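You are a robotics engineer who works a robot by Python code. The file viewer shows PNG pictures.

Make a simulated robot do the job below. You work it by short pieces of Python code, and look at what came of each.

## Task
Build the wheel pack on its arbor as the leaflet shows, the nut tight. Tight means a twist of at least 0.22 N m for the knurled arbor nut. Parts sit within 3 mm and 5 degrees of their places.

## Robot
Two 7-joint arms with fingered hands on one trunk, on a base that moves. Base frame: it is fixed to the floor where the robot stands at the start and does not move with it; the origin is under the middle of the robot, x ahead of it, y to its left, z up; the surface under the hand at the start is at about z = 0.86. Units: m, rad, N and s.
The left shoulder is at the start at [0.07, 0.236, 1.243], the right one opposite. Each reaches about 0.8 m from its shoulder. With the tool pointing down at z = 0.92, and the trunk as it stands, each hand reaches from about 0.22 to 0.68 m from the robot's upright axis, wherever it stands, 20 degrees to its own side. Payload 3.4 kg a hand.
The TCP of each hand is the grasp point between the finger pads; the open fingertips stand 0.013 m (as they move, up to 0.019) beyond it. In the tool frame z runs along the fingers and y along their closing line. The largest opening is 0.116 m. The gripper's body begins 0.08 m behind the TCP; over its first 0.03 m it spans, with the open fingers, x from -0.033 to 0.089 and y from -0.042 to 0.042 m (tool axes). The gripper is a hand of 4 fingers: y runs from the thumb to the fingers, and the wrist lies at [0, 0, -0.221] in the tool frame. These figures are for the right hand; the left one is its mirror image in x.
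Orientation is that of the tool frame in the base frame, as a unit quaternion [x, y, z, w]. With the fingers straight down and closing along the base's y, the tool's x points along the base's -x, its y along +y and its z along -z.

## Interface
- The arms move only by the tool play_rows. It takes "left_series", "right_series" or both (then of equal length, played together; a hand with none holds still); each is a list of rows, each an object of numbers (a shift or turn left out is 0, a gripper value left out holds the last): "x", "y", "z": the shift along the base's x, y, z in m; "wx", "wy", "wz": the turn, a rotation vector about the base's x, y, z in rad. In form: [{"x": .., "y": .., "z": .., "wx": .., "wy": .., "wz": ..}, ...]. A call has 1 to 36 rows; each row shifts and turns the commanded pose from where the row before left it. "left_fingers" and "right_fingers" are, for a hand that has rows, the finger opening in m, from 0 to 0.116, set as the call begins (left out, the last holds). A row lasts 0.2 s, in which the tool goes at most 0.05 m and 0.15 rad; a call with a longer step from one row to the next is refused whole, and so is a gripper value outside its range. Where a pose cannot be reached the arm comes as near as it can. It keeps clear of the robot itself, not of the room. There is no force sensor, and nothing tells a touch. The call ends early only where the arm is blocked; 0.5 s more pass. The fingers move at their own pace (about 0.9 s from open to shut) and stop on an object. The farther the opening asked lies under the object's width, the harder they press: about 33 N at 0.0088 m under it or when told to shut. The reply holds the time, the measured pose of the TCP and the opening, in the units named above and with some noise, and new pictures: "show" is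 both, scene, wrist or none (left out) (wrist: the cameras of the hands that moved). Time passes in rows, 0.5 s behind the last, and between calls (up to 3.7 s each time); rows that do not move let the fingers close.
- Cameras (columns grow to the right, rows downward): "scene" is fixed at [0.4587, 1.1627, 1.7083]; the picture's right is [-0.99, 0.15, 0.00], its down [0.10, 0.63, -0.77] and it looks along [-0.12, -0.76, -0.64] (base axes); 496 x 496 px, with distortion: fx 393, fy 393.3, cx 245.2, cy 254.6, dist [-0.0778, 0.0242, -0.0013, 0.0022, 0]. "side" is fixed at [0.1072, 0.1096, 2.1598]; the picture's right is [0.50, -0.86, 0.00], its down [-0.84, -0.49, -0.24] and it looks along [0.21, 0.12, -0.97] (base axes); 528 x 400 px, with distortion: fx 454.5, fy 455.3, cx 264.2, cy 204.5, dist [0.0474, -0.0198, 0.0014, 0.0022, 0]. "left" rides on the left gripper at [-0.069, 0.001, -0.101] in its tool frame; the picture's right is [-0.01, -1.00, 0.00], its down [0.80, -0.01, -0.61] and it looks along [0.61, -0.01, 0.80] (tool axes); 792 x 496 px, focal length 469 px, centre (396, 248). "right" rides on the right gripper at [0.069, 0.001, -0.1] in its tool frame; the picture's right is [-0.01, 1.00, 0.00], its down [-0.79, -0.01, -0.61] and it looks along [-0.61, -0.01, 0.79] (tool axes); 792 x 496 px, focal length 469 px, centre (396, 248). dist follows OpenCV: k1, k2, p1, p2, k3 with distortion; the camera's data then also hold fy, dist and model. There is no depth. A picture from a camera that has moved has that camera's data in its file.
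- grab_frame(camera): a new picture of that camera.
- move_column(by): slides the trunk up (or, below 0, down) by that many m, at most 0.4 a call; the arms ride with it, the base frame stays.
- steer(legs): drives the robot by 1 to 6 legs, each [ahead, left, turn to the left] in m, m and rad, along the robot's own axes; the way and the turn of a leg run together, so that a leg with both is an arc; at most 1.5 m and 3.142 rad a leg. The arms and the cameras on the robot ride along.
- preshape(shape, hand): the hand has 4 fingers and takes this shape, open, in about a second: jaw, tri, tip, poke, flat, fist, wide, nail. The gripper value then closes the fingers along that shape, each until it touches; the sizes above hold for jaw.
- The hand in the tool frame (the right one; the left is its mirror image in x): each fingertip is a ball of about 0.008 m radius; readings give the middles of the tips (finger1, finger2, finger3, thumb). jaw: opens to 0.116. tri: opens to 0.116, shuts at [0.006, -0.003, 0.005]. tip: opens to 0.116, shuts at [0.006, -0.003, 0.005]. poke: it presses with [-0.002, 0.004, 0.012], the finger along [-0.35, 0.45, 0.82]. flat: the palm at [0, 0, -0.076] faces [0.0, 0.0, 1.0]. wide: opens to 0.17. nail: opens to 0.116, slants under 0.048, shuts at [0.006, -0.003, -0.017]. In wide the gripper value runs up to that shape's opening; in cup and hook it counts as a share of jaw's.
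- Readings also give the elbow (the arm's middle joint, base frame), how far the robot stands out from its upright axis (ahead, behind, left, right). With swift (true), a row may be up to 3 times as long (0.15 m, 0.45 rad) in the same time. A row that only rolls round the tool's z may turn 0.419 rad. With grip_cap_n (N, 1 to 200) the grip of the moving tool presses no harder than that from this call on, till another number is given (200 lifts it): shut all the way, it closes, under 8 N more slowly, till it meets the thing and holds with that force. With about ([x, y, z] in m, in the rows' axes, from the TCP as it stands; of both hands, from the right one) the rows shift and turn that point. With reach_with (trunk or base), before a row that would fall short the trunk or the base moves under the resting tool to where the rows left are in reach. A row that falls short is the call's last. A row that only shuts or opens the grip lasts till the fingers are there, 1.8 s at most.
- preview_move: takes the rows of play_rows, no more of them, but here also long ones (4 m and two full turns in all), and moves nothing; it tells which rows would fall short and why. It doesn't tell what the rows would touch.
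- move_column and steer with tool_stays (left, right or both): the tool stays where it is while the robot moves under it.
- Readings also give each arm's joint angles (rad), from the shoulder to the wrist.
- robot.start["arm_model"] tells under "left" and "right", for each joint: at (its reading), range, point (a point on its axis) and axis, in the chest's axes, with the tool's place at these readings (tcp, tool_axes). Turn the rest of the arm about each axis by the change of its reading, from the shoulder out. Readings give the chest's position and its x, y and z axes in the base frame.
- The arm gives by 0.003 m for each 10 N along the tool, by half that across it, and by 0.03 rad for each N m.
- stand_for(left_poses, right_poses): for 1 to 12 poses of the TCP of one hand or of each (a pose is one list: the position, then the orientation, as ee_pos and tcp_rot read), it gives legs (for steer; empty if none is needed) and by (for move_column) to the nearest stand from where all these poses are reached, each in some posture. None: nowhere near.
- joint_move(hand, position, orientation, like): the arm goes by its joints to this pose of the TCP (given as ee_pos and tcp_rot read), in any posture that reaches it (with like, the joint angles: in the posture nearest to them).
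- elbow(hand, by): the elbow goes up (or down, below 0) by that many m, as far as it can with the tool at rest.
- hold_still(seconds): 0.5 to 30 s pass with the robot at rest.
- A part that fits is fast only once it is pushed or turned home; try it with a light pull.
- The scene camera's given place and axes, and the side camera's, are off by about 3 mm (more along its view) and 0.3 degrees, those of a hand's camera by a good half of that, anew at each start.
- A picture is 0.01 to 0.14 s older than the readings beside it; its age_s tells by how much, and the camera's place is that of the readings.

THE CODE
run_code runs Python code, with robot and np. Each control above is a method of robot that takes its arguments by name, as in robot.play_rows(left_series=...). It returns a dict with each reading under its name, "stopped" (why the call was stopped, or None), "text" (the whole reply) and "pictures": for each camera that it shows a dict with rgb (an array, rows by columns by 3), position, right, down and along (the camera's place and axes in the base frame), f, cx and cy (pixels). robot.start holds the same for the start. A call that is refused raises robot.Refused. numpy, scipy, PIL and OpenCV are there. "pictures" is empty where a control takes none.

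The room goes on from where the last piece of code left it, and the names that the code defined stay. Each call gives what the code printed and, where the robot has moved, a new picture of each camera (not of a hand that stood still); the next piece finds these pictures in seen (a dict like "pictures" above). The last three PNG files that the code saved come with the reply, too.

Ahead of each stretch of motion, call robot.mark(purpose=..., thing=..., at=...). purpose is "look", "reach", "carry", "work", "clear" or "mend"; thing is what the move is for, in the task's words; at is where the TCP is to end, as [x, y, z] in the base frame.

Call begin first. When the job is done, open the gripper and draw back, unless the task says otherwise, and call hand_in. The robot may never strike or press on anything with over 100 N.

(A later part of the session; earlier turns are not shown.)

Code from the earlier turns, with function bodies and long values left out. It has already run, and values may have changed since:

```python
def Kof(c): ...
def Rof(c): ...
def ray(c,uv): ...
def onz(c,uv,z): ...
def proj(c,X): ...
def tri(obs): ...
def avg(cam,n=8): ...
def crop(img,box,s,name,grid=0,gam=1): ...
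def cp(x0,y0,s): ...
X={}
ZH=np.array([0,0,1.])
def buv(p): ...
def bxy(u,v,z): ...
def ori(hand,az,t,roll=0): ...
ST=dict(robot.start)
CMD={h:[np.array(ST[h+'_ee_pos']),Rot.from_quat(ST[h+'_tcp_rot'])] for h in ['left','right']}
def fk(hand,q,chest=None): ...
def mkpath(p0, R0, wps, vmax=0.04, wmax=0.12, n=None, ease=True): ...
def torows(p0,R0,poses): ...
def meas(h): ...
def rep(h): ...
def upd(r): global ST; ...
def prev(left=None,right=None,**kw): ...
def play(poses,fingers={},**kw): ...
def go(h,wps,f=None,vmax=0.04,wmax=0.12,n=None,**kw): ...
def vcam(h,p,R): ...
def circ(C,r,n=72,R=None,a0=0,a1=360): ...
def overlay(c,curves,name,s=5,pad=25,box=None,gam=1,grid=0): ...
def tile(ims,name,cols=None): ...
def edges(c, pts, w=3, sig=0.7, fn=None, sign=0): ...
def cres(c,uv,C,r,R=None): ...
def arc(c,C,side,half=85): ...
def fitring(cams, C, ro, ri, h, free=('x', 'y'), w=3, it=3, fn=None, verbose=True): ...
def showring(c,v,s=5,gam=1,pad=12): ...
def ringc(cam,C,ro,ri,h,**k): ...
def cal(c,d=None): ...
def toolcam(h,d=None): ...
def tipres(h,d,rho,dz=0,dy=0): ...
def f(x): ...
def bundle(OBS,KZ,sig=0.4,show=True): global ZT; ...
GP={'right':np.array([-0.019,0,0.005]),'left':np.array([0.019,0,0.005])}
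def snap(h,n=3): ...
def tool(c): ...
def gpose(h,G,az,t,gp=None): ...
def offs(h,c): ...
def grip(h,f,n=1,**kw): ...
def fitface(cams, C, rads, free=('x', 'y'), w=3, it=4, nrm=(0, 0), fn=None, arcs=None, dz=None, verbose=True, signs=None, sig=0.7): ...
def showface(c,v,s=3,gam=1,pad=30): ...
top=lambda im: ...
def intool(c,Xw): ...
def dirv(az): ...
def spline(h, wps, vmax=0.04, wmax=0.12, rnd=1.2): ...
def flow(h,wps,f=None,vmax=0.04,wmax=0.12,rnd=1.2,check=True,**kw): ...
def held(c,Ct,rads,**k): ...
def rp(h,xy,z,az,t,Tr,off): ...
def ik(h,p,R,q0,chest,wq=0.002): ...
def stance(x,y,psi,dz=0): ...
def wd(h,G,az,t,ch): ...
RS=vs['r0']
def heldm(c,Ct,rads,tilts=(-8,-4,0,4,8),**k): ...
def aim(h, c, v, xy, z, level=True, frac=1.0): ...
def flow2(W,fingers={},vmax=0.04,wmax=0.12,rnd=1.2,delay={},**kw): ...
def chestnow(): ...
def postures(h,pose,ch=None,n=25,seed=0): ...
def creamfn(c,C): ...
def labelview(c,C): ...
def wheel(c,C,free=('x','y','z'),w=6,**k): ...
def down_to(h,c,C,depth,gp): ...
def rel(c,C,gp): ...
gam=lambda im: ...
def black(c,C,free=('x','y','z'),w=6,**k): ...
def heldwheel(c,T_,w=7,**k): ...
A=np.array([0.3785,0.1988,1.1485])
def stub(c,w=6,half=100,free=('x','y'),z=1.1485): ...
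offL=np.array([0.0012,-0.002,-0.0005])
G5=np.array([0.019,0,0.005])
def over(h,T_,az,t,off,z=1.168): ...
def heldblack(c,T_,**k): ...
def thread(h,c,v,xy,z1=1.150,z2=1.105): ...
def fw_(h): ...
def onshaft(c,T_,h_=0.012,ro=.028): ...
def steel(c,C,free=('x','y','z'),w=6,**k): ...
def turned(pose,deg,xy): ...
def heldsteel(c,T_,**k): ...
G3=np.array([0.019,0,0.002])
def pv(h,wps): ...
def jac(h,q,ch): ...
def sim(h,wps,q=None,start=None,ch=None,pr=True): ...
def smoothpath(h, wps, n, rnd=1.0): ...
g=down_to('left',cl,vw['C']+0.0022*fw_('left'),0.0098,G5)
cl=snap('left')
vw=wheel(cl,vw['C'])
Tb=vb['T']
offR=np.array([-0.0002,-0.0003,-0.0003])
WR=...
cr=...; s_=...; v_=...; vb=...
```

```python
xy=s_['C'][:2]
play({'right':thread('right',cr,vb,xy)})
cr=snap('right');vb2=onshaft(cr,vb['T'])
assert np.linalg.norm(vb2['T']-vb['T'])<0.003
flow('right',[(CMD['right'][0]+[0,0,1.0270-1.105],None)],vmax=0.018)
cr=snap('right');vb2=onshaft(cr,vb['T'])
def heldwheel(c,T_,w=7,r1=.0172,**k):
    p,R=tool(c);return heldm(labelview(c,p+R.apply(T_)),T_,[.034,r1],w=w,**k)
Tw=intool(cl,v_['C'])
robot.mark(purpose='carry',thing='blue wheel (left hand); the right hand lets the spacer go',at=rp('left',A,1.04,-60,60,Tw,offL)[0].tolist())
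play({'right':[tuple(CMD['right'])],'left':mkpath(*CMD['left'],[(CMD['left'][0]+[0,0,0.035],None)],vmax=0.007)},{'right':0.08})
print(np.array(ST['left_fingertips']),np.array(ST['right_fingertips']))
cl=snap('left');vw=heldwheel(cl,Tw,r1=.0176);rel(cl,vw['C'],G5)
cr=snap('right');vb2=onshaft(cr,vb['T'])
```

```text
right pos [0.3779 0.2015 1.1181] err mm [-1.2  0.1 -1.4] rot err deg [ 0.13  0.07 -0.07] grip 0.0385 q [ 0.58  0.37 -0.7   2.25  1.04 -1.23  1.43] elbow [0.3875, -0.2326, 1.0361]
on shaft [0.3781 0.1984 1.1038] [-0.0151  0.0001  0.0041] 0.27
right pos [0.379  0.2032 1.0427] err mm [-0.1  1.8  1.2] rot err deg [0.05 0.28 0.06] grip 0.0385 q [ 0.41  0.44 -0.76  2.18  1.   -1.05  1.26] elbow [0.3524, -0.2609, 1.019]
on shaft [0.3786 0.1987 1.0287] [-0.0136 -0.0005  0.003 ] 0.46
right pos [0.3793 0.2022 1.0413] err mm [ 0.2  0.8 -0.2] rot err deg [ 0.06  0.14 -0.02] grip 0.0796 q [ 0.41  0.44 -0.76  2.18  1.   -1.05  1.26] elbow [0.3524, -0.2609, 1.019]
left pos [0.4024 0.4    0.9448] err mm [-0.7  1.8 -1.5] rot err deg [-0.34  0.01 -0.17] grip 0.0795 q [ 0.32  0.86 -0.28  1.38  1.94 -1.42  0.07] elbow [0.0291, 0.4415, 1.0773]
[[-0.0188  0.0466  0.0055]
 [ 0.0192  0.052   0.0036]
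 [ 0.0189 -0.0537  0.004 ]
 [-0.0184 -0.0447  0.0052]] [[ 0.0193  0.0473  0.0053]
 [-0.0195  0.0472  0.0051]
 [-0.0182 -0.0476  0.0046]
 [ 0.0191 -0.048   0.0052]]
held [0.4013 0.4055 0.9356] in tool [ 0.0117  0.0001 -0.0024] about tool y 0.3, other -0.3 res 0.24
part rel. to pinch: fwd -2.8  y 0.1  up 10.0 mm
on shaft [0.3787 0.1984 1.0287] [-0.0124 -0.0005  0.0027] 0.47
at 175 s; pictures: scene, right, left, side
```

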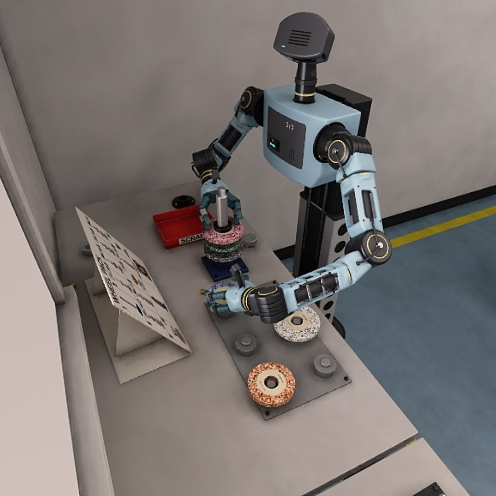

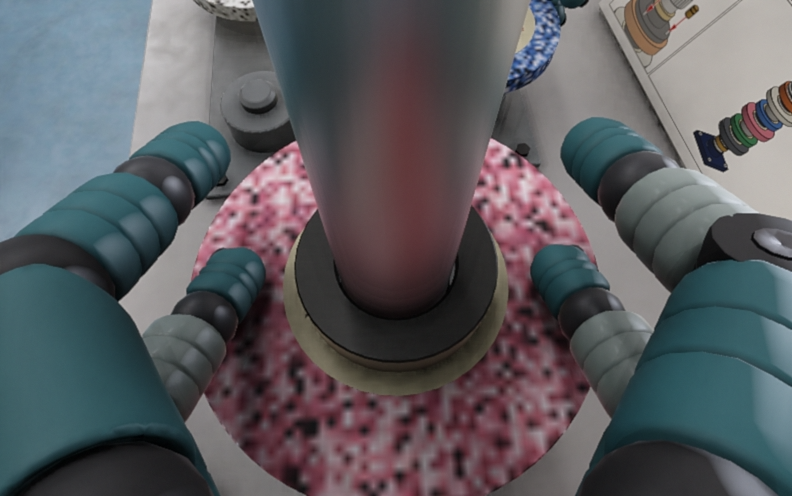

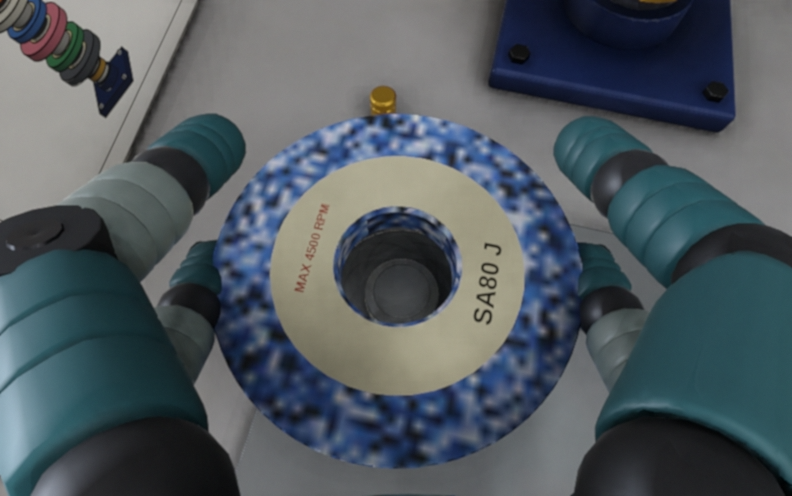

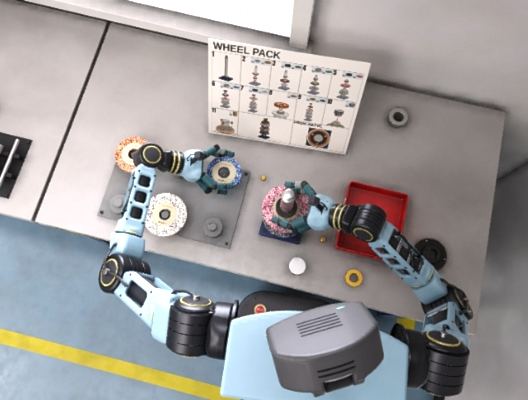

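```python
Tw=vw['T'];X['silver2']=np.array([0.8258,0.0561,0.884])
WR=[gpose('right',[0.395,0.115,1.055],100,62),gpose('right',[0.57,0.03,1.02],65,62),gpose('right',[0.76,0.03,0.96],28,62),rp('right',X['silver2'],0.912,22,62,GP['right'],offR)]
WL=[rp('left',[0.395,0.375],1.12,-60,60,Tw,offL),rp('left',[0.387,0.29],1.19,-60,60,Tw,offL)]+over('left',Tw,-60,60,offL,1.169)
sim('right',WR);sim('left',WL+[rp('left',A,1.04,-60,60,Tw,offL)])
if pv('right',WR) and pv('left',WL+[rp('left',A,1.04,-60,60,Tw,offL)]):
    robot.mark(purpose='carry',thing='blue wheel (left hand); the right hand reaches for the steel spacer',at=rp('left',A,1.04,-60,60,Tw,offL)[0].tolist())
    play({'left':smoothpath('left',WL,21),'right':spline('right',WR,0.036,0.11,0.9)},{'right':0.078})
    cl=snap('left');offs('left',cl);cr=snap('right');offs('right',cr)
    vw=heldwheel(cl,Tw,r1=.0176);rel(cl,vw['C'],G5);s_=stub(cl);vs_=steel(cr,X['silver2'])
    tile([overlay(cl,vw['curves'](cl)+s_['curves'](cl)+[circ(A,RS)],None,3,pad=10),showface(cr,vs_,4,pad=30)],'a.png')
```

```text
[0.394 0.119 1.074] [ 0.3   0.7  -0.51  2.37  1.28 -1.07  1.2 ] err 0.0004 elbow [ 0.35 -0.34  1.04]
[0.572 0.034 1.039] [ 0.07  0.8  -0.21  2.22  1.   -0.86  1.43] err 0.0001 elbow [ 0.32 -0.38  1.05]
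[0.764 0.032 0.979] [ 0.4   0.32 -0.29  1.59  0.18 -0.83  1.83] err 0.0005 elbow [ 0.36 -0.24  1.01]
[0.83  0.058 0.931] [ 0.64  0.14 -0.3   1.04 -0.02 -0.58  1.92] err 0.0008 elbow [ 0.39 -0.17  1.04]
[0.398 0.37  1.129] [ 0.49  1.03 -0.18  1.72  2.07 -1.48  0.54] err 0.0002 elbow [0.03 0.47 1.13]
[0.39  0.285 1.199] [ 0.63  1.03 -0.21  2.01  2.05 -1.38  0.89] err 0.0002 elbow [0.04 0.47 1.14]
[0.381 0.194 1.196] [ 0.69  0.97 -0.34  2.25  1.89 -1.22  1.15] err 0.0002 elbow [0.06 0.47 1.14]
[0.381 0.194 1.178] [ 0.62  0.98 -0.34  2.27  1.88 -1.19  1.11] err 0.0002 elbow [0.05 0.47 1.13]
[0.381 0.194 1.049] [ 0.25  1.   -0.4   2.23  1.74 -1.    0.79] err 0.0002 elbow [0.   0.45 1.1 ]
right every row is in reach
left every row is in reach
left pos [0.3813 0.1954 1.1793] err mm [0.2 1.5 0.9] rot err deg [-0.24  0.07 -0.28] grip 0.0796 q [ 0.64  1.01 -0.35  2.28  1.9  -1.18  1.11] elbow [0.0444, 0.471, 1.1323]
right pos [0.83   0.0578 0.9302] err mm [-0.2 -0.3 -1.2] rot err deg [-0.03  0.19 -0.06] grip 0.0784 q [ 0.63  0.14 -0.28  1.07 -0.02 -0.6   1.91] elbow [0.3851, -0.1779, 1.0379]
left true-cmd mm [ 0.2  0.  -1.8] deg [-0.08  0.09 -0.08]
right true-cmd mm [-0.2  0.6 -1.4] deg [-0.05  0.19 -0.02]
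held [0.3776 0.2008 1.1677] in tool [ 0.0117  0.0003 -0.0024] about tool y 0.4, other -0.3 res 0.23
part rel. to pinch: fwd -2.7  y 0.3  up 10.0 mm
[0.3798 0.1985 1.1485] tilt deg [0. 0.] {} res 0.37 60
[0.8267 0.0563 0.8844] tilt deg [0. 0.] {} res 0.37 120
at 180 s; pictures: scene, right, left, side, a.png
```

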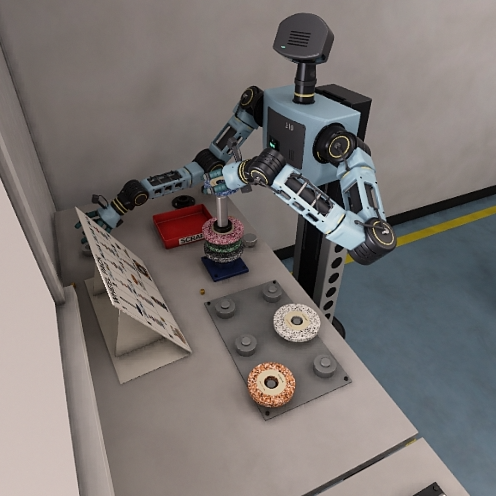

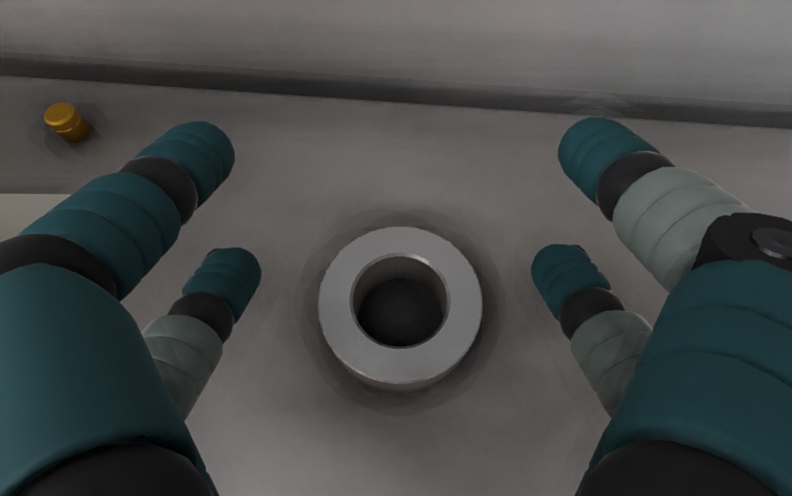

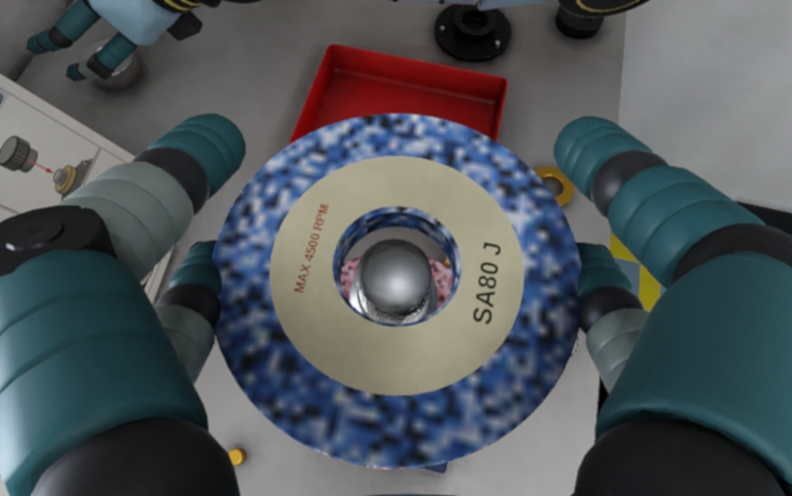

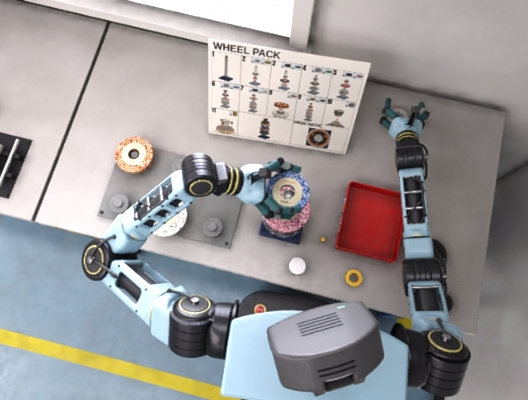

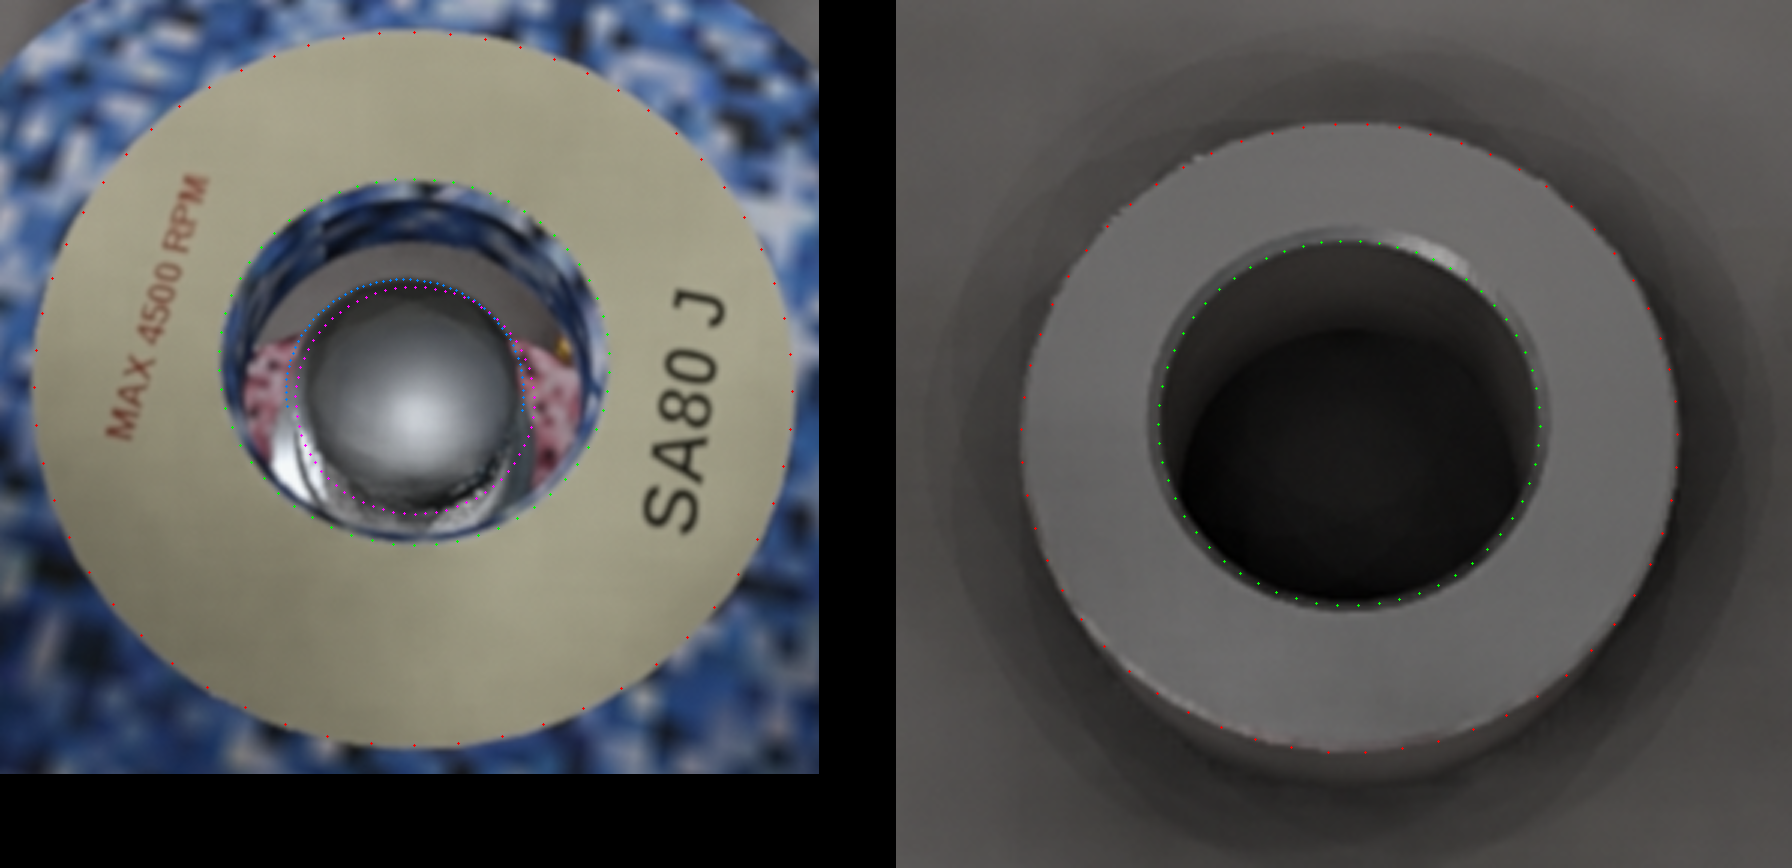

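```python
c_w3=cr
xy=s_['C'][:2]
play({'left':mkpath(*CMD['left'],[aim('left',cl,vw,xy,1.161),aim('left',cl,vw,xy,1.105)],vmax=0.009,wmax=0.04),'right':mkpath(*CMD['right'],[down_to('right',cr,vs_['C']-0.0005*fw_('right'),0.010,GP['right'])],vmax=0.01)})
cl=snap('left');cr=snap('right');c_w3b=cr
vw2=heldwheel(cl,vw['T'],r1=.0176,arcs=[('near',130),('near',70)],tilts=(-3,0,3));vs_=steel(cr,vs_['C']);rel(cr,vs_['C'],GP['right'])
assert np.linalg.norm(vw2['T']-vw['T'])<0.003 and vw2['res']<0.4
g=down_to('right',cr,vs_['C']+0.0003*fw_('right'),0.010,GP['right'])
assert np.linalg.norm(g[0]-CMD['right'][0])<0.003
play({'left':mkpath(*CMD['left'],[(CMD['left'][0]+[0,0,1.0405-vw2['z']],None)],vmax=0.014),'right':[g]},{'right':0.036})
cl=snap('left');v1_=heldwheel(cl,vw2['T'],r1=.0176,arcs=[('near',120),('near',70)],tilts=(0,))
cr=snap('right');vs_=steel(cr,vs_['C']);rel(cr,vs_['C'],GP['right']);Ts=intool(cr,vs_['C']);print(np.array(ST['right_fingertips']))
robot.mark(purpose='carry',thing='steel spacer (right hand); the left hand lets the blue wheel go',at=rp('right',A,1.064,100,62,Ts,offR)[0].tolist())
play({'left':[tuple(CMD['left'])],'right':[tuple(CMD['right'])]+mkpath(*CMD['right'],[(CMD['right'][0]+[0,0,0.03],None)],vmax=0.008)},{'left':0.142})
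print(np.array(ST['left_fingertips']))
cl=snap('left');v2_=heldwheel(cl,v1_['T'],r1=.0176,arcs=[('near',120),('near',70)],tilts=(0,))
cr=snap('right');vs_=heldsteel(cr,Ts);rel(cr,vs_['C'],GP['right'])
```

```text
left pos [0.3834 0.1929 1.1165] err mm [0.  1.2 0.7] rot err deg [ 0.07  0.15 -0.16] grip 0.0796 q [ 0.44  1.03 -0.38  2.29  1.83 -1.07  0.97] elbow [0.0238, 0.4663, 1.1183]
right pos [0.8306 0.0574 0.8948] err mm [-0.1  0.1 -0.2] rot err deg [ 0.03  0.2  -0.16] grip 0.0784 q [ 0.63  0.11 -0.27  0.94 -0.06 -0.48  1.92] elbow [0.3834, -0.1662, 1.0384]
held [0.3798 0.1978 1.1073] in tool [ 0.0112  0.0003 -0.0026] about tool y 0.8, other -0.0 res 0.24
[0.8278 0.056  0.883 ] tilt deg [0. 0.] {} res 0.36 120
part rel. to pinch: fwd 1.4  y 0.5  up 8.6 mm
left pos [0.3832 0.1936 1.0499] err mm [-0.2  1.9  0.9] rot err deg [ 0.12  0.12 -0.25] grip 0.0796 q [ 0.27  1.02 -0.43  2.24  1.76 -0.98  0.8 ] elbow [-0.0004, 0.4522, 1.1026]
right pos [0.8327 0.0576 0.8938] err mm [0.2 0.1 0.3] rot err deg [ 0.12  0.22 -0.1 ] grip 0.039 q [ 0.64  0.11 -0.27  0.92 -0.06 -0.48  1.92] elbow [0.3839, -0.1669, 1.0412]
held [0.3788 0.1969 1.041 ] in tool [ 0.0103  0.0004 -0.0029] about tool y 1.7, other 0.0 res 0.47
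[0.8272 0.0565 0.8835] tilt deg [0. 0.] {} res 0.41 120
part rel. to pinch: fwd 0.5  y -0.1  up 9.5 mm
[[ 0.0192  0.0247  0.0041]
 [-0.0189  0.0328  0.0069]
 [-0.0191 -0.0324  0.0057]
 [ 0.0189 -0.0263  0.0052]]
left pos [0.3823 0.1932 1.0502] err mm [-1.1  1.5  1.2] rot err deg [ 0.17  0.21 -0.28] grip 0.1401 q [ 0.27  1.03 -0.43  2.24  1.76 -0.98  0.8 ] elbow [0.0006, 0.4567, 1.1026]
right pos [0.834  0.0596 0.9221] err mm [ 1.5  2.1 -1.4] rot err deg [ 0.07  0.21 -0.  ] grip 0.039 q [ 0.64  0.14 -0.3   1.03 -0.02 -0.57  1.93] elbow [0.3912, -0.1757, 1.041]
[[-0.0191  0.0789 -0.0024]
 [ 0.0188  0.0797 -0.0029]
 [ 0.0194 -0.0789 -0.0036]
 [-0.0189 -0.0798 -0.0035]]
held [0.38   0.1976 1.0417] in tool [ 0.0107  0.0004 -0.0017] about tool y 1.6, other 0.2 res 0.40
held [0.8281 0.0563 0.912 ] in tool [-0.0113  0.0003  0.0014] about tool y 1.0, other 0.1 res 0.25
part rel. to pinch: fwd 0.5  y 0.3  up 8.4 mm
at 187 s; pictures: scene, right, left, side
```

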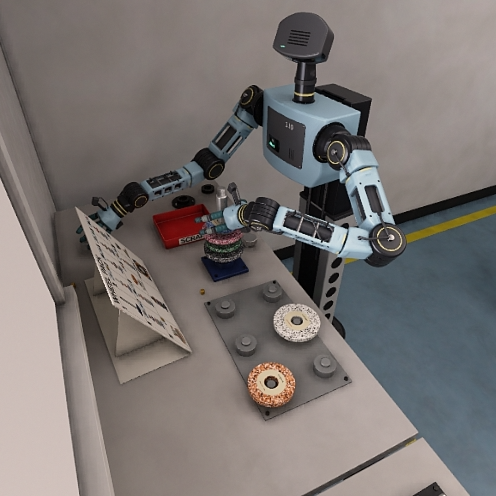

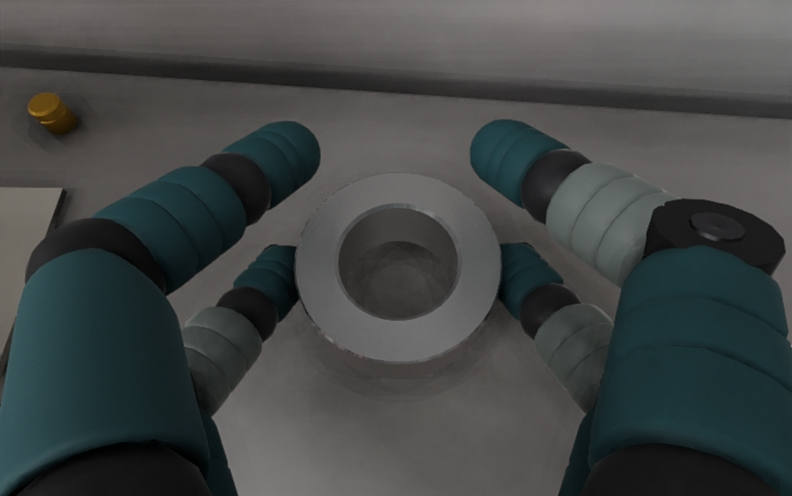

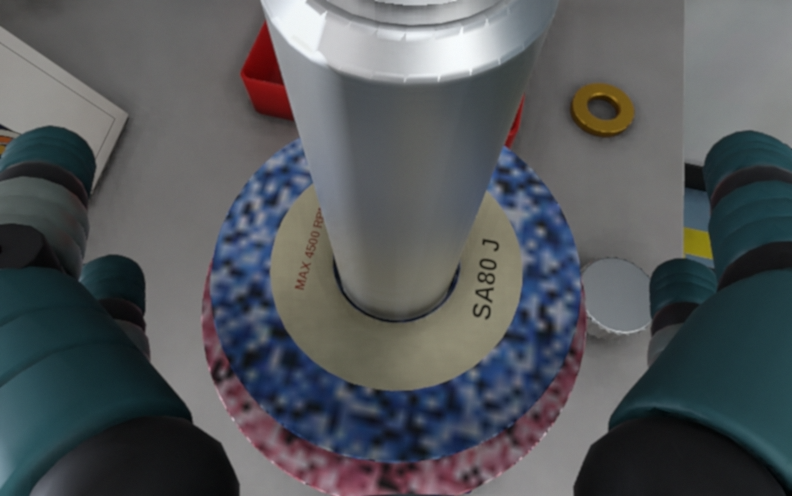

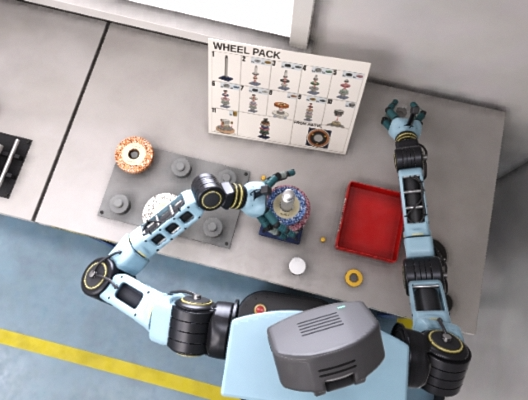

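```python
Ts=vs_['T'];X['white']=np.array([0.2153,0.4943,0.902]);offL=np.array([0.0004,-0.0003,-0.001])
WL=[gpose('left',[0.335,0.28,1.055],-60,61,G3),rp('left',X['white']+[0.02,-0.035,0],0.99,-60,60,G3,offL),rp('left',X['white'],0.931,-60,60,G3,offL)]
WR=[rp('right',[0.78,0.02],1.0,26,62,Ts,offR),rp('right',[0.6,0.06],1.15,60,62,Ts,offR),rp('right',[0.46,0.165],1.197,88,62,Ts,offR),rp('right',A,1.197,100,62,Ts,offR),rp('right',A,1.178,100,62,Ts,offR)]
sim('right',WR+[rp('right',A,1.06,100,62,Ts,offR)]);sim('left',WL+[rp('left',[0.29,0.36],1.19,-60,60,G3,offL),rp('left',A,1.19,-60,60,G3,offL),rp('left',A,1.07,-60,60,G3,offL)])
if pv('right',WR+[rp('right',A,1.06,100,62,Ts,offR)]) and pv('left',WL):
    robot.mark(purpose='carry',thing='steel spacer (right hand); the left hand reaches for the white wheel',at=rp('right',A,1.064,100,62,Ts,offR)[0].tolist())
    play({'left':spline('left',WL,0.03,0.11,0.9),'right':spline('right',WR,0.036,0.11,0.9)})
    cl=snap('left');offs('left',cl);cr=snap('right');offs('right',cr)
    vs_=heldsteel(cr,Ts);rel(cr,vs_['C'],GP['right']);s_=stub(cr,half=75);vw=wheel(cl,X['white'],w=8)
    tile([overlay(cr,vs_['curves'](cr)+s_['curves'](cr)+[circ(A,RS)],None,4,pad=10,gam=0.8),showface(cl,vw,2,pad=90)],'a.png')
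```

```text
[0.784 0.022 1.011] [ 0.48  0.32 -0.28  1.58  0.19 -0.9   1.83] err 0.0003 elbow [ 0.37 -0.24  1.02]
[0.602 0.064 1.161] [ 0.51  0.54 -0.21  2.19  0.88 -1.33  1.62] err 0.0002 elbow [ 0.39 -0.29  1.05]
[0.46  0.169 1.208] [ 0.76  0.32 -0.46  2.18  1.08 -1.45  1.57] err 0.0001 elbow [ 0.42 -0.21  1.07]
[0.378 0.203 1.208] [ 0.79  0.2  -0.59  2.2   1.12 -1.45  1.57] err 0.0001 elbow [ 0.42 -0.17  1.07]
[0.378 0.203 1.189] [ 0.73  0.23 -0.6   2.22  1.09 -1.42  1.53] err 0.0002 elbow [ 0.41 -0.18  1.06]
[0.378 0.203 1.071] [ 0.42  0.36 -0.7   2.2   0.99 -1.16  1.29] err 0.0002 elbow [ 0.36 -0.24  1.01]
[0.339 0.274 1.073] [-0.22  1.25  0.12  2.2   2.16 -1.04  0.47] err 0.0002 elbow [-0.06  0.46  1.16]
[0.239 0.453 1.008] [-0.52  1.08  0.54  1.65  2.19 -1.61 -0.02] err 0.0002 elbow [-0.1   0.43  1.13]
[0.219 0.488 0.949] [-0.39  1.09  0.32  1.38  2.17 -1.65 -0.25] err 0.0002 elbow [-0.08  0.44  1.13]
[0.293 0.354 1.208] [-0.41  1.32  0.8   2.03  2.43 -1.45  0.6 ] err 0.0002 elbow [-0.08  0.47  1.19]
[0.382 0.192 1.208] [-0.55  1.93  0.74  2.25  2.71 -0.69  0.6 ] err 0.0003 elbow [0.01 0.48 1.33]
[0.382 0.192 1.088] [-0.89  1.94  0.67  2.27  2.66 -0.47  0.29] err 0.0002 elbow [0.03 0.49 1.3 ]
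right every row is in reach
left every row is in reach
left pos [0.2179 0.4884 0.9511] err mm [-0.9  0.5  1.6] rot err deg [-0.01 -0.24 -0.24] grip 0.14 q [-0.4   1.08  0.36  1.4   2.16 -1.66 -0.24] elbow [-0.0852, 0.4403, 1.1229]
right pos [0.3779 0.2036 1.1882] err mm [ 0.2  0.5 -0.8] rot err deg [ 0.03  0.23 -0.3 ] grip 0.039 q [ 0.73  0.24 -0.6   2.23  1.1  -1.41  1.54] elbow [0.4086, -0.1886, 1.0566]
left true-cmd mm [ 0.4 -0.3  0.7] deg [ 0.18 -0.16 -0.12]
right true-cmd mm [-1.9  0.7 -0.3] deg [-0.03  0.26 -0.02]
held [0.3769 0.1996 1.178 ] in tool [-0.0115  0.0005  0.0012] about tool y 2.7, other 0.5 res 0.38
part rel. to pinch: fwd 0.1  y 0.5  up 8.4 mm
[0.3776 0.1997 1.1485] tilt deg [0. 0.] {} res 0.25 60
[0.2176 0.4939 0.9021] tilt deg [0. 0.] {} res 0.22 120
at 192 s; pictures: scene, right, left, side, a.png
```

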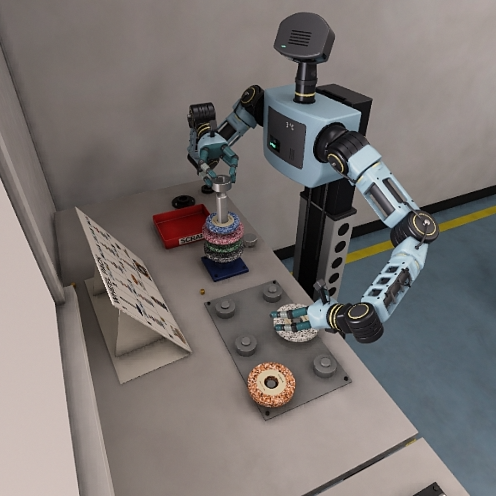

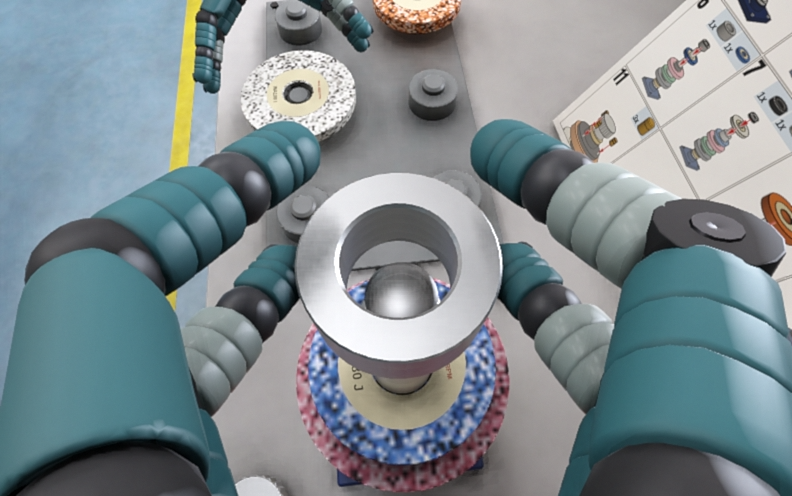

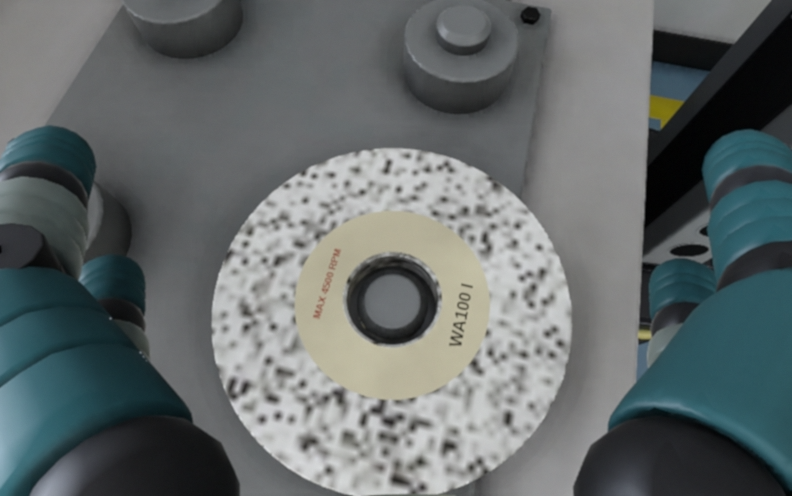

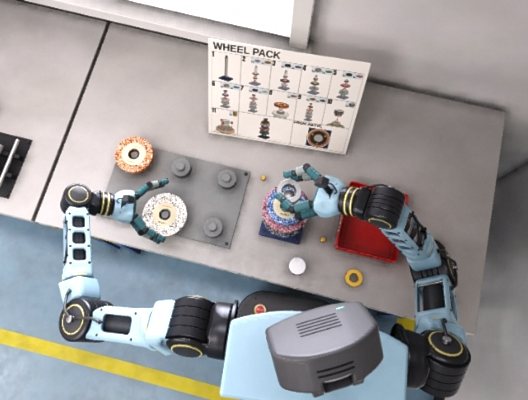

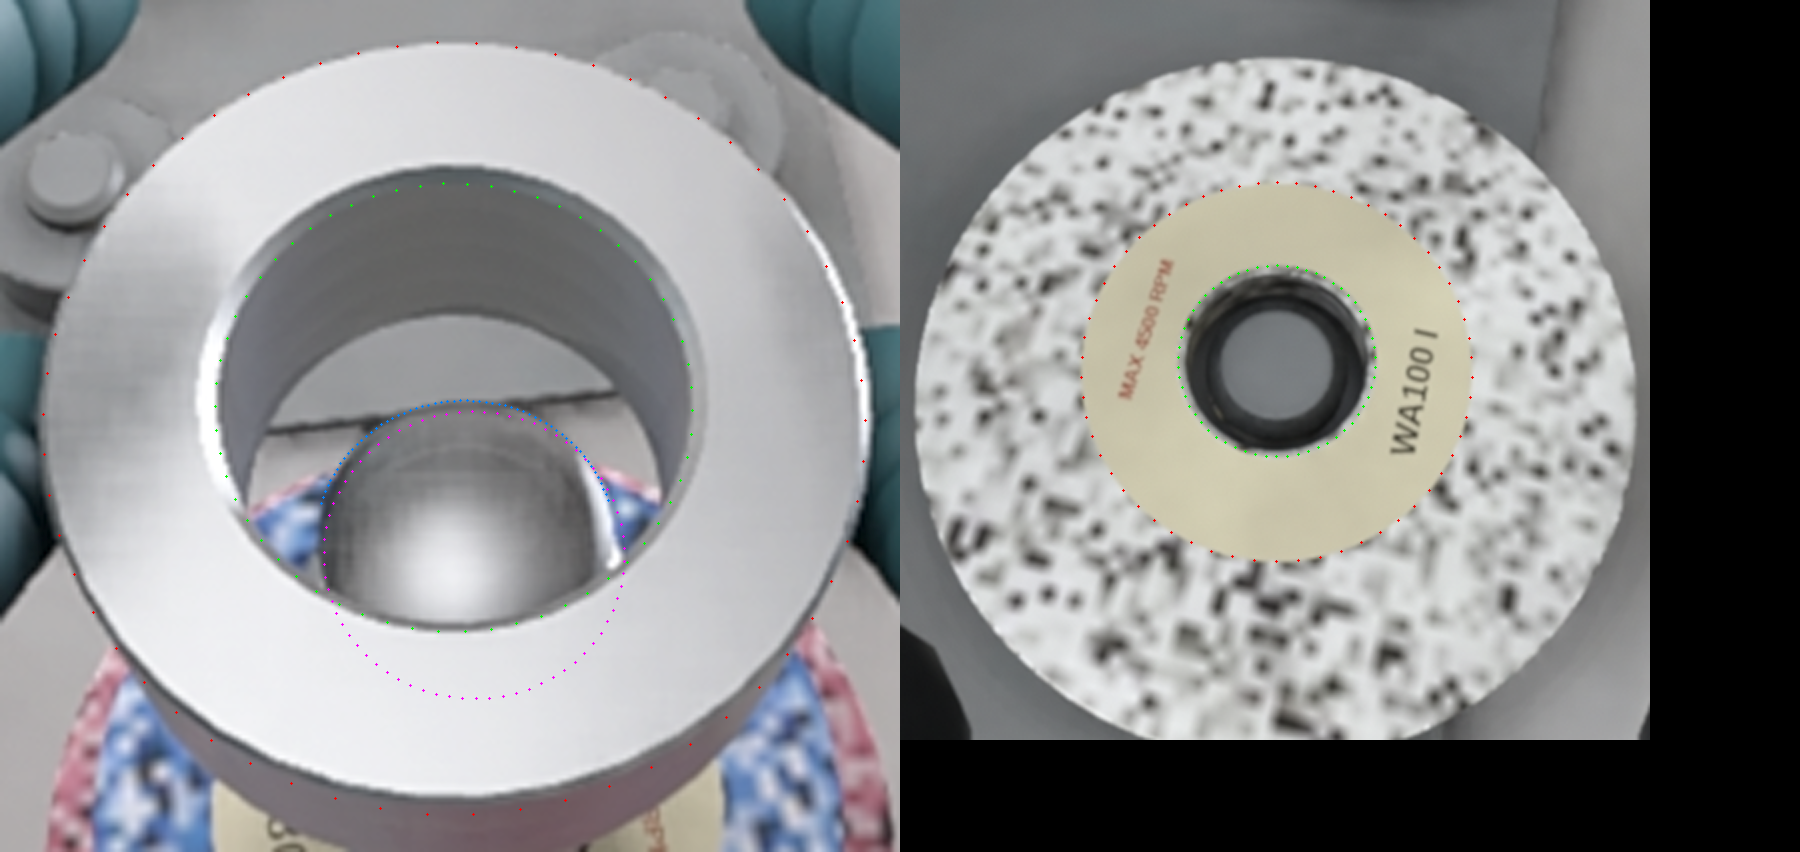

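```python
vs_=fitface([cr],vs_['C'],[.0278,.0162],free=('x','y','z'),w=4,arcs=[('far',110),('near',80)]);vs_['T']=intool(cr,vs_['C'])
xy=s_['C'][:2]
play({'right':thread('right',cr,vs_,xy,1.158,1.105),'left':mkpath(*CMD['left'],[down_to('left',cl,vw['C']+0.0028*fw_('left'),0.0098,G3)],vmax=0.01)})
cl=snap('left');cr=snap('right')
vw=wheel(cl,vw['C']);rel(cl,vw['C'],G3);vb2=onshaft(cr,vs_['T'],0.022)
assert np.linalg.norm(vb2['T']-vs_['T'])<0.004
g=down_to('left',cl,vw['C']+0.0025*fw_('left'),0.0098,G3);assert np.linalg.norm(g[0]-CMD['left'][0])<0.003
play({'right':mkpath(*CMD['right'],[(CMD['right'][0]+[0,0,1.0640-1.105],None)],vmax=0.009),'left':[g]},{'left':0.10})
cl=snap('left');vw=wheel(cl,vw['C']);rel(cl,vw['C'],G3);Tw=intool(cl,vw['C']);print(np.array(ST['left_fingertips']))
cr=snap('right');vb2=onshaft(cr,vs_['T'],0.022)
robot.mark(purpose='carry',thing='white wheel (left hand); the right hand lets the spacer go',at=rp('left',A,1.078,-60,60,Tw,offL)[0].tolist())
play({'right':[tuple(CMD['right'])],'left':[tuple(CMD['left'])]+mkpath(*CMD['left'],[(CMD['left'][0]+[0,0,0.03],None)],vmax=0.006)},{'right':0.08})
print(np.array(ST['left_fingertips']),np.array(ST['right_fingertips']))
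cl=snap('left');vw=heldwheel(cl,Tw);rel(cl,vw['C'],G3)
cr=snap('right');vb2=onshaft(cr,vs_['T'],0.022)
```

```text
[0.3772 0.1987 1.1802] tilt deg [0. 0.] {} res 0.49 120
right pos [0.3774 0.2034 1.1141] err mm [-0.7 -0.6  0.4] rot err deg [-0.09  0.39 -0.11] grip 0.039 q [ 0.53  0.33 -0.67  2.23  1.02 -1.26  1.4 ] elbow [0.3739, -0.2236, 1.0265]
left pos [0.2204 0.4835 0.9108] err mm [-2.  -1.5  1.7] rot err deg [-0.01 -0.24 -0.24] grip 0.14 q [-0.29  1.03  0.21  1.31  2.1  -1.63 -0.32] elbow [-0.0749, 0.4333, 1.1062]
[0.2173 0.4937 0.9024] tilt deg [0. 0.] {} res 0.25 120
part rel. to pinch: fwd -5.2  y 0.4  up 10.2 mm
on shaft [0.3786 0.1991 1.1032] [-0.0111  0.0004  0.0009] 0.25
right pos [0.3783 0.2023 1.0758] err mm [ 0.2 -1.7  3.1] rot err deg [-0.14  0.18 -0.23] grip 0.039 q [ 0.44  0.36 -0.7   2.21  1.   -1.17  1.31] elbow [0.3598, -0.2433, 1.0155]
left pos [0.2215 0.485  0.9104] err mm [ 0.2 -2.5  0.9] rot err deg [ 0.13 -0.32 -0.28] grip 0.1003 q [-0.28  1.03  0.21  1.29  2.1  -1.64 -0.32] elbow [-0.0744, 0.4375, 1.106]
[0.2161 0.4936 0.9019] tilt deg [0. 0.] {} res 0.24 120
part rel. to pinch: fwd -2.8  y 0.3  up 10.1 mm
[[-0.0191  0.0571  0.0055]
 [ 0.0192  0.0695  0.0005]
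 [ 0.0186 -0.07   -0.0002]
 [-0.0189 -0.0584  0.0045]]
on shaft [0.3784 0.1991 1.0662] [-0.0108  0.0004  0.0011] 0.26
right pos [0.3786 0.2054 1.0742] err mm [0.5 1.4 1.5] rot err deg [-0.09  0.31  0.03] grip 0.0802 q [ 0.43  0.36 -0.7   2.21  1.   -1.16  1.31] elbow [0.3571, -0.2409, 1.0156]
left pos [0.2219 0.4877 0.9398] err mm [0.6 0.2 0.3] rot err deg [-0.01 -0.24 -0.24] grip 0.1008 q [-0.36  1.08  0.3   1.37  2.15 -1.64 -0.26] elbow [-0.0834, 0.4387, 1.1191]
[[-0.0187  0.0579  0.0059]
 [ 0.0193  0.0668  0.0013]
 [ 0.0198 -0.0681  0.0013]
 [-0.0189 -0.0584  0.0045]] [[ 0.019   0.0477  0.0054]
 [-0.0187  0.0486  0.0049]
 [-0.0193 -0.048   0.0049]
 [ 0.0193 -0.0479  0.005 ]]
held [0.2189 0.495  0.9323] in tool [ 0.0109  0.0011 -0.0038] about tool y 5.5, other 8.8 res 0.54
part rel. to pinch: fwd -1.1  y 1.1  up 9.9 mm
on shaft [0.379  0.2003 1.0648] [-0.0107  0.0004 -0.0007] 0.27
at 203 s; pictures: scene, right, left, side
```

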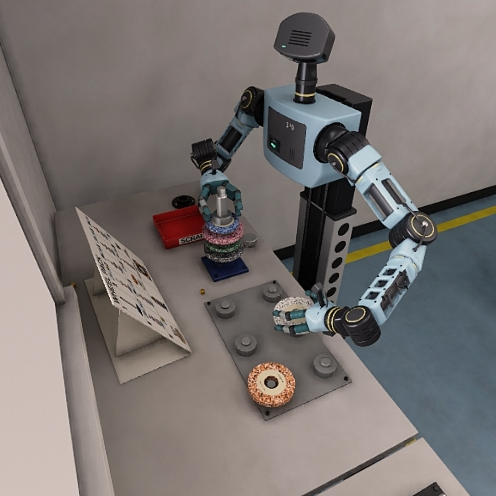

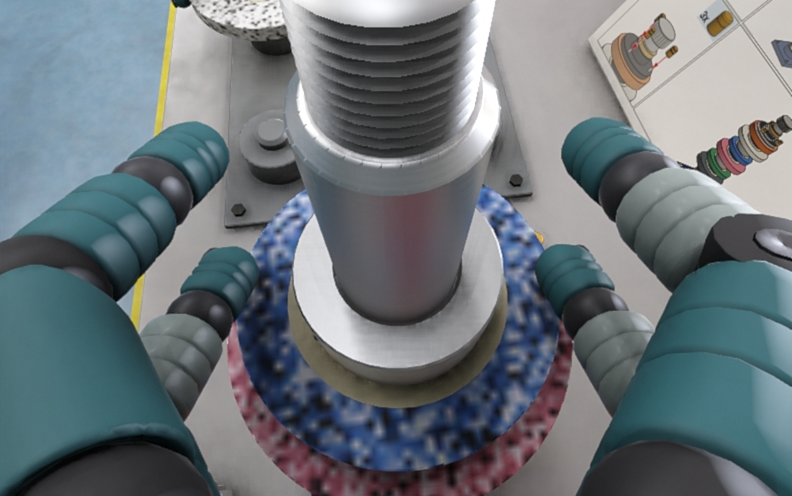

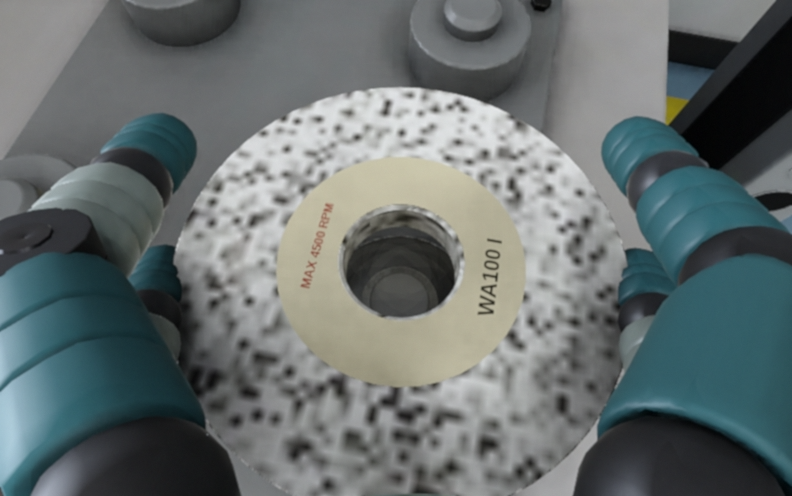

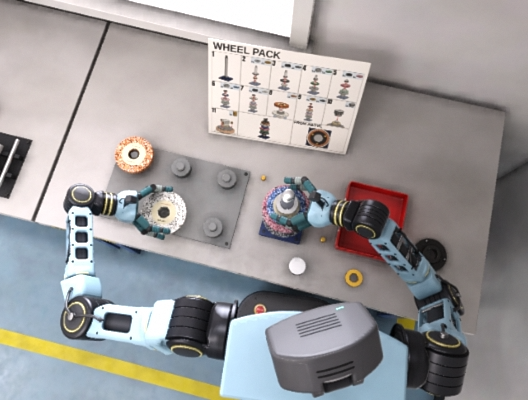

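```python
def heldwheel(c,T_,w=7,r1=.0172,tilts=(-4,0,4,8),**k):
    p,R=tool(c);lv=labelview(c,p+R.apply(T_));y=R.apply([0,1,0]);fw=R.apply([0,0,1])*[1,1,0];fw/=np.linalg.norm(fw);best=None
    for t in tilts:
        for d in [(0,0),(0.002,-0.003),(0.003,0),(0,-0.003)]:
            wv=y*np.radians(t);v=fitface([lv],p+R.apply(T_)+fw*d[0]+ZH*d[1],[.034,r1],nrm=(wv[0],wv[1]),verbose=False,free=('x','y','z','a','b'),w=w,it=5,**k)
            if best is None or v['res']<best['res']:best=v
        if best['res']<0.27 and t>=4:break
    v=best;v['T']=intool(c,v['C']);wv=np.array([v['a'],v['b'],0]);yh=y*[1,1,0];yh/=np.linalg.norm(yh)
    v['pitch']=np.degrees(wv@yh);v['roll']=np.degrees(wv@np.cross(ZH,yh))
    print('held',v['C'],'in tool',v['T'],'about tool y %.1f, other %.1f'%(v['pitch'],v['roll']),'res %.2f'%v['res']);return v
vw=heldwheel(cl,Tw);rel(cl,vw['C'],G3)
tile([showface(cl,vw,3)],'a.png')
```

```text
held [0.2185 0.4918 0.93  ] in tool [ 0.0117 -0.0009 -0.0005] about tool y 2.7, other -0.6 res 0.24
part rel. to pinch: fwd 1.5  y -0.9  up 7.6 mm
at 203 s; pictures: a.png
```

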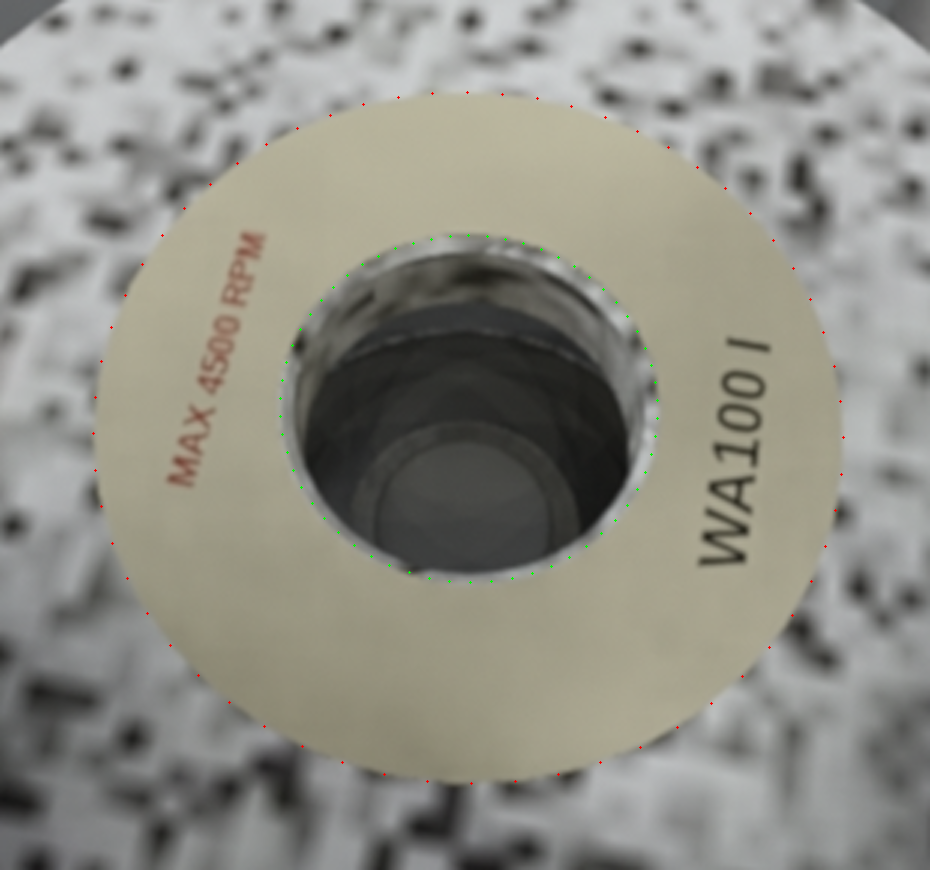

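```python
X['black3']=np.array([0.3925,-0.2862,0.874])
for az in [45,60,75]:
    print(az)
    WR=[gpose('right',[0.395,0.115,1.09],100,62),gpose('right',[0.47,-0.08,1.02],(100+az)/2+8,62),gpose('right',[0.41,-0.26,0.95],az,62),gpose('right',X['black3']+[0,0,-0.006],az,62)]
    WB=[gpose('right',[0.42,-0.25,0.97],az,62),gpose('right',[0.47,-0.05,1.12],(100+az)/2+10,62),gpose('right',[0.41,0.13,1.185],98,62),gpose('right',[A[0],A[1],1.185],100,62),gpose('right',[A[0],A[1],1.085],100,62)]
    sim('right',WR+WB);pv('right',WR+WB)
```

```text
45
[0.394 0.119 1.109] [ 0.35  0.59 -0.43  2.39  1.27 -1.23  1.27] err 0.0003 elbow [ 0.36 -0.31  1.03]
[ 0.471 -0.076  1.039] [-0.58  0.64  0.51  2.42  1.62 -1.15  0.74] err 0.0002 elbow [ 0.19 -0.41  1.05]
[ 0.413 -0.257  0.969] [-1.1  -0.11  0.92  2.43  1.78 -1.09  0.24] err 0.0002 elbow [-0.01 -0.3   1.1 ]
[ 0.396 -0.283  0.887] [-1.01 -0.12  0.85  2.14  1.79 -1.12 -0.03] err 0.0002 elbow [-0.   -0.29  1.08]
[ 0.423 -0.247  0.989] [-1.09 -0.08  0.94  2.5   1.75 -1.07  0.35] err 0.0002 elbow [-0.01 -0.31  1.1 ]
[ 0.471 -0.046  1.139] [-0.51  1.07  0.66  2.5   1.84 -0.99  1.07] err 0.0005 elbow [ 0.27 -0.46  1.13]
[0.409 0.134 1.204] [-0.7   2.22  0.9   2.31  2.53 -0.27  0.99] err 0.0005 elbow [ 0.41 -0.36  1.37]
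[0.378 0.203 1.204] [-0.75  2.53  0.99  2.2   2.58 -0.12  1.07] err 0.0003 elbow [ 0.42 -0.28  1.41]
[0.378 0.203 1.104] [-1.04  2.55  0.92  2.22  2.86  0.08  0.5 ] err 0.0044 elbow [ 0.46 -0.26  1.35]
right right hand would fall short: row 6, 7, 8, 9 (row 6: joint 4 at its end (1 is at the shoulder); short by 0.25 m and 0.628 rad; another posture of the arm reaches the last pose; with reach_with the robot looks for a place from which the rows are in reach)
60
[0.394 0.119 1.109] [ 0.35  0.59 -0.43  2.39  1.27 -1.23  1.27] err 0.0003 elbow [ 0.36 -0.31  1.03]
[ 0.47  -0.075  1.039] [-0.49  0.69  0.47  2.33  1.72 -1.25  0.65] err 0.0002 elbow [ 0.21 -0.41  1.05]
[ 0.412 -0.256  0.969] [-0.99  0.07  0.98  2.3   1.85 -1.32  0.18] err 0.0002 elbow [ 0.02 -0.34  1.08]
[ 0.395 -0.282  0.887] [-0.94  0.05  0.88  2.02  1.82 -1.34 -0.09] err 0.0002 elbow [ 0.03 -0.33  1.07]
[ 0.422 -0.246  0.989] [-0.98  0.1   0.99  2.36  1.85 -1.3   0.27] err 0.0002 elbow [ 0.03 -0.35  1.08]
[ 0.47  -0.045  1.139] [-0.37  1.09  0.54  2.4   1.96 -1.07  0.92] err 0.0009 elbow [ 0.28 -0.45  1.13]
[0.409 0.134 1.204] [-0.62  2.26  0.82  2.31  2.74 -0.24  0.79] err 0.0005 elbow [ 0.4  -0.35  1.39]
[0.378 0.203 1.204] [-0.72  2.55  0.96  2.2   2.81 -0.11  0.86] err 0.0003 elbow [ 0.42 -0.28  1.41]
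[0.378 0.203 1.104] [-1.04  2.55  0.92  2.22  2.86  0.08  0.5 ] err 0.0044 elbow [ 0.46 -0.26  1.35]
right every row is in reach
75
[0.394 0.119 1.109] [ 0.35  0.59 -0.43  2.39  1.27 -1.23  1.27] err 0.0003 elbow [ 0.36 -0.31  1.03]
[ 0.47  -0.076  1.039] [-0.39  0.74  0.41  2.24  1.81 -1.34  0.56] err 0.0002 elbow [ 0.23 -0.41  1.05]
[ 0.411 -0.256  0.969] [-0.9   0.25  0.97  2.16  1.9  -1.51  0.11] err 0.0002 elbow [ 0.06 -0.38  1.07]
[ 0.394 -0.282  0.887] [-0.87  0.23  0.86  1.9   1.83 -1.53 -0.16] err 0.0002 elbow [ 0.07 -0.36  1.06]
[ 0.421 -0.246  0.989] [-0.89  0.29  0.98  2.21  1.91 -1.5   0.2 ] err 0.0002 elbow [ 0.07 -0.38  1.07]
[ 0.469 -0.046  1.139] [-0.23  1.12  0.41  2.3   2.07 -1.16  0.79] err 0.001 elbow [ 0.3  -0.45  1.13]
[0.409 0.134 1.204] [ 0.96  0.79 -0.69  2.31  1.51 -1.07  1.57] err 0.0003 elbow [ 0.44 -0.32  1.14]
[0.378 0.203 1.204] [ 1.08  0.53 -0.87  2.2   1.31 -1.08  1.7 ] err 0.0002 elbow [ 0.46 -0.24  1.14]
[0.378 0.203 1.104] [ 0.85  0.61 -1.    2.22  1.15 -0.9   1.56] err 0.0002 elbow [ 0.43 -0.27  1.1 ]
right every row is in reach
at 203 s; pictures: scene, side
```

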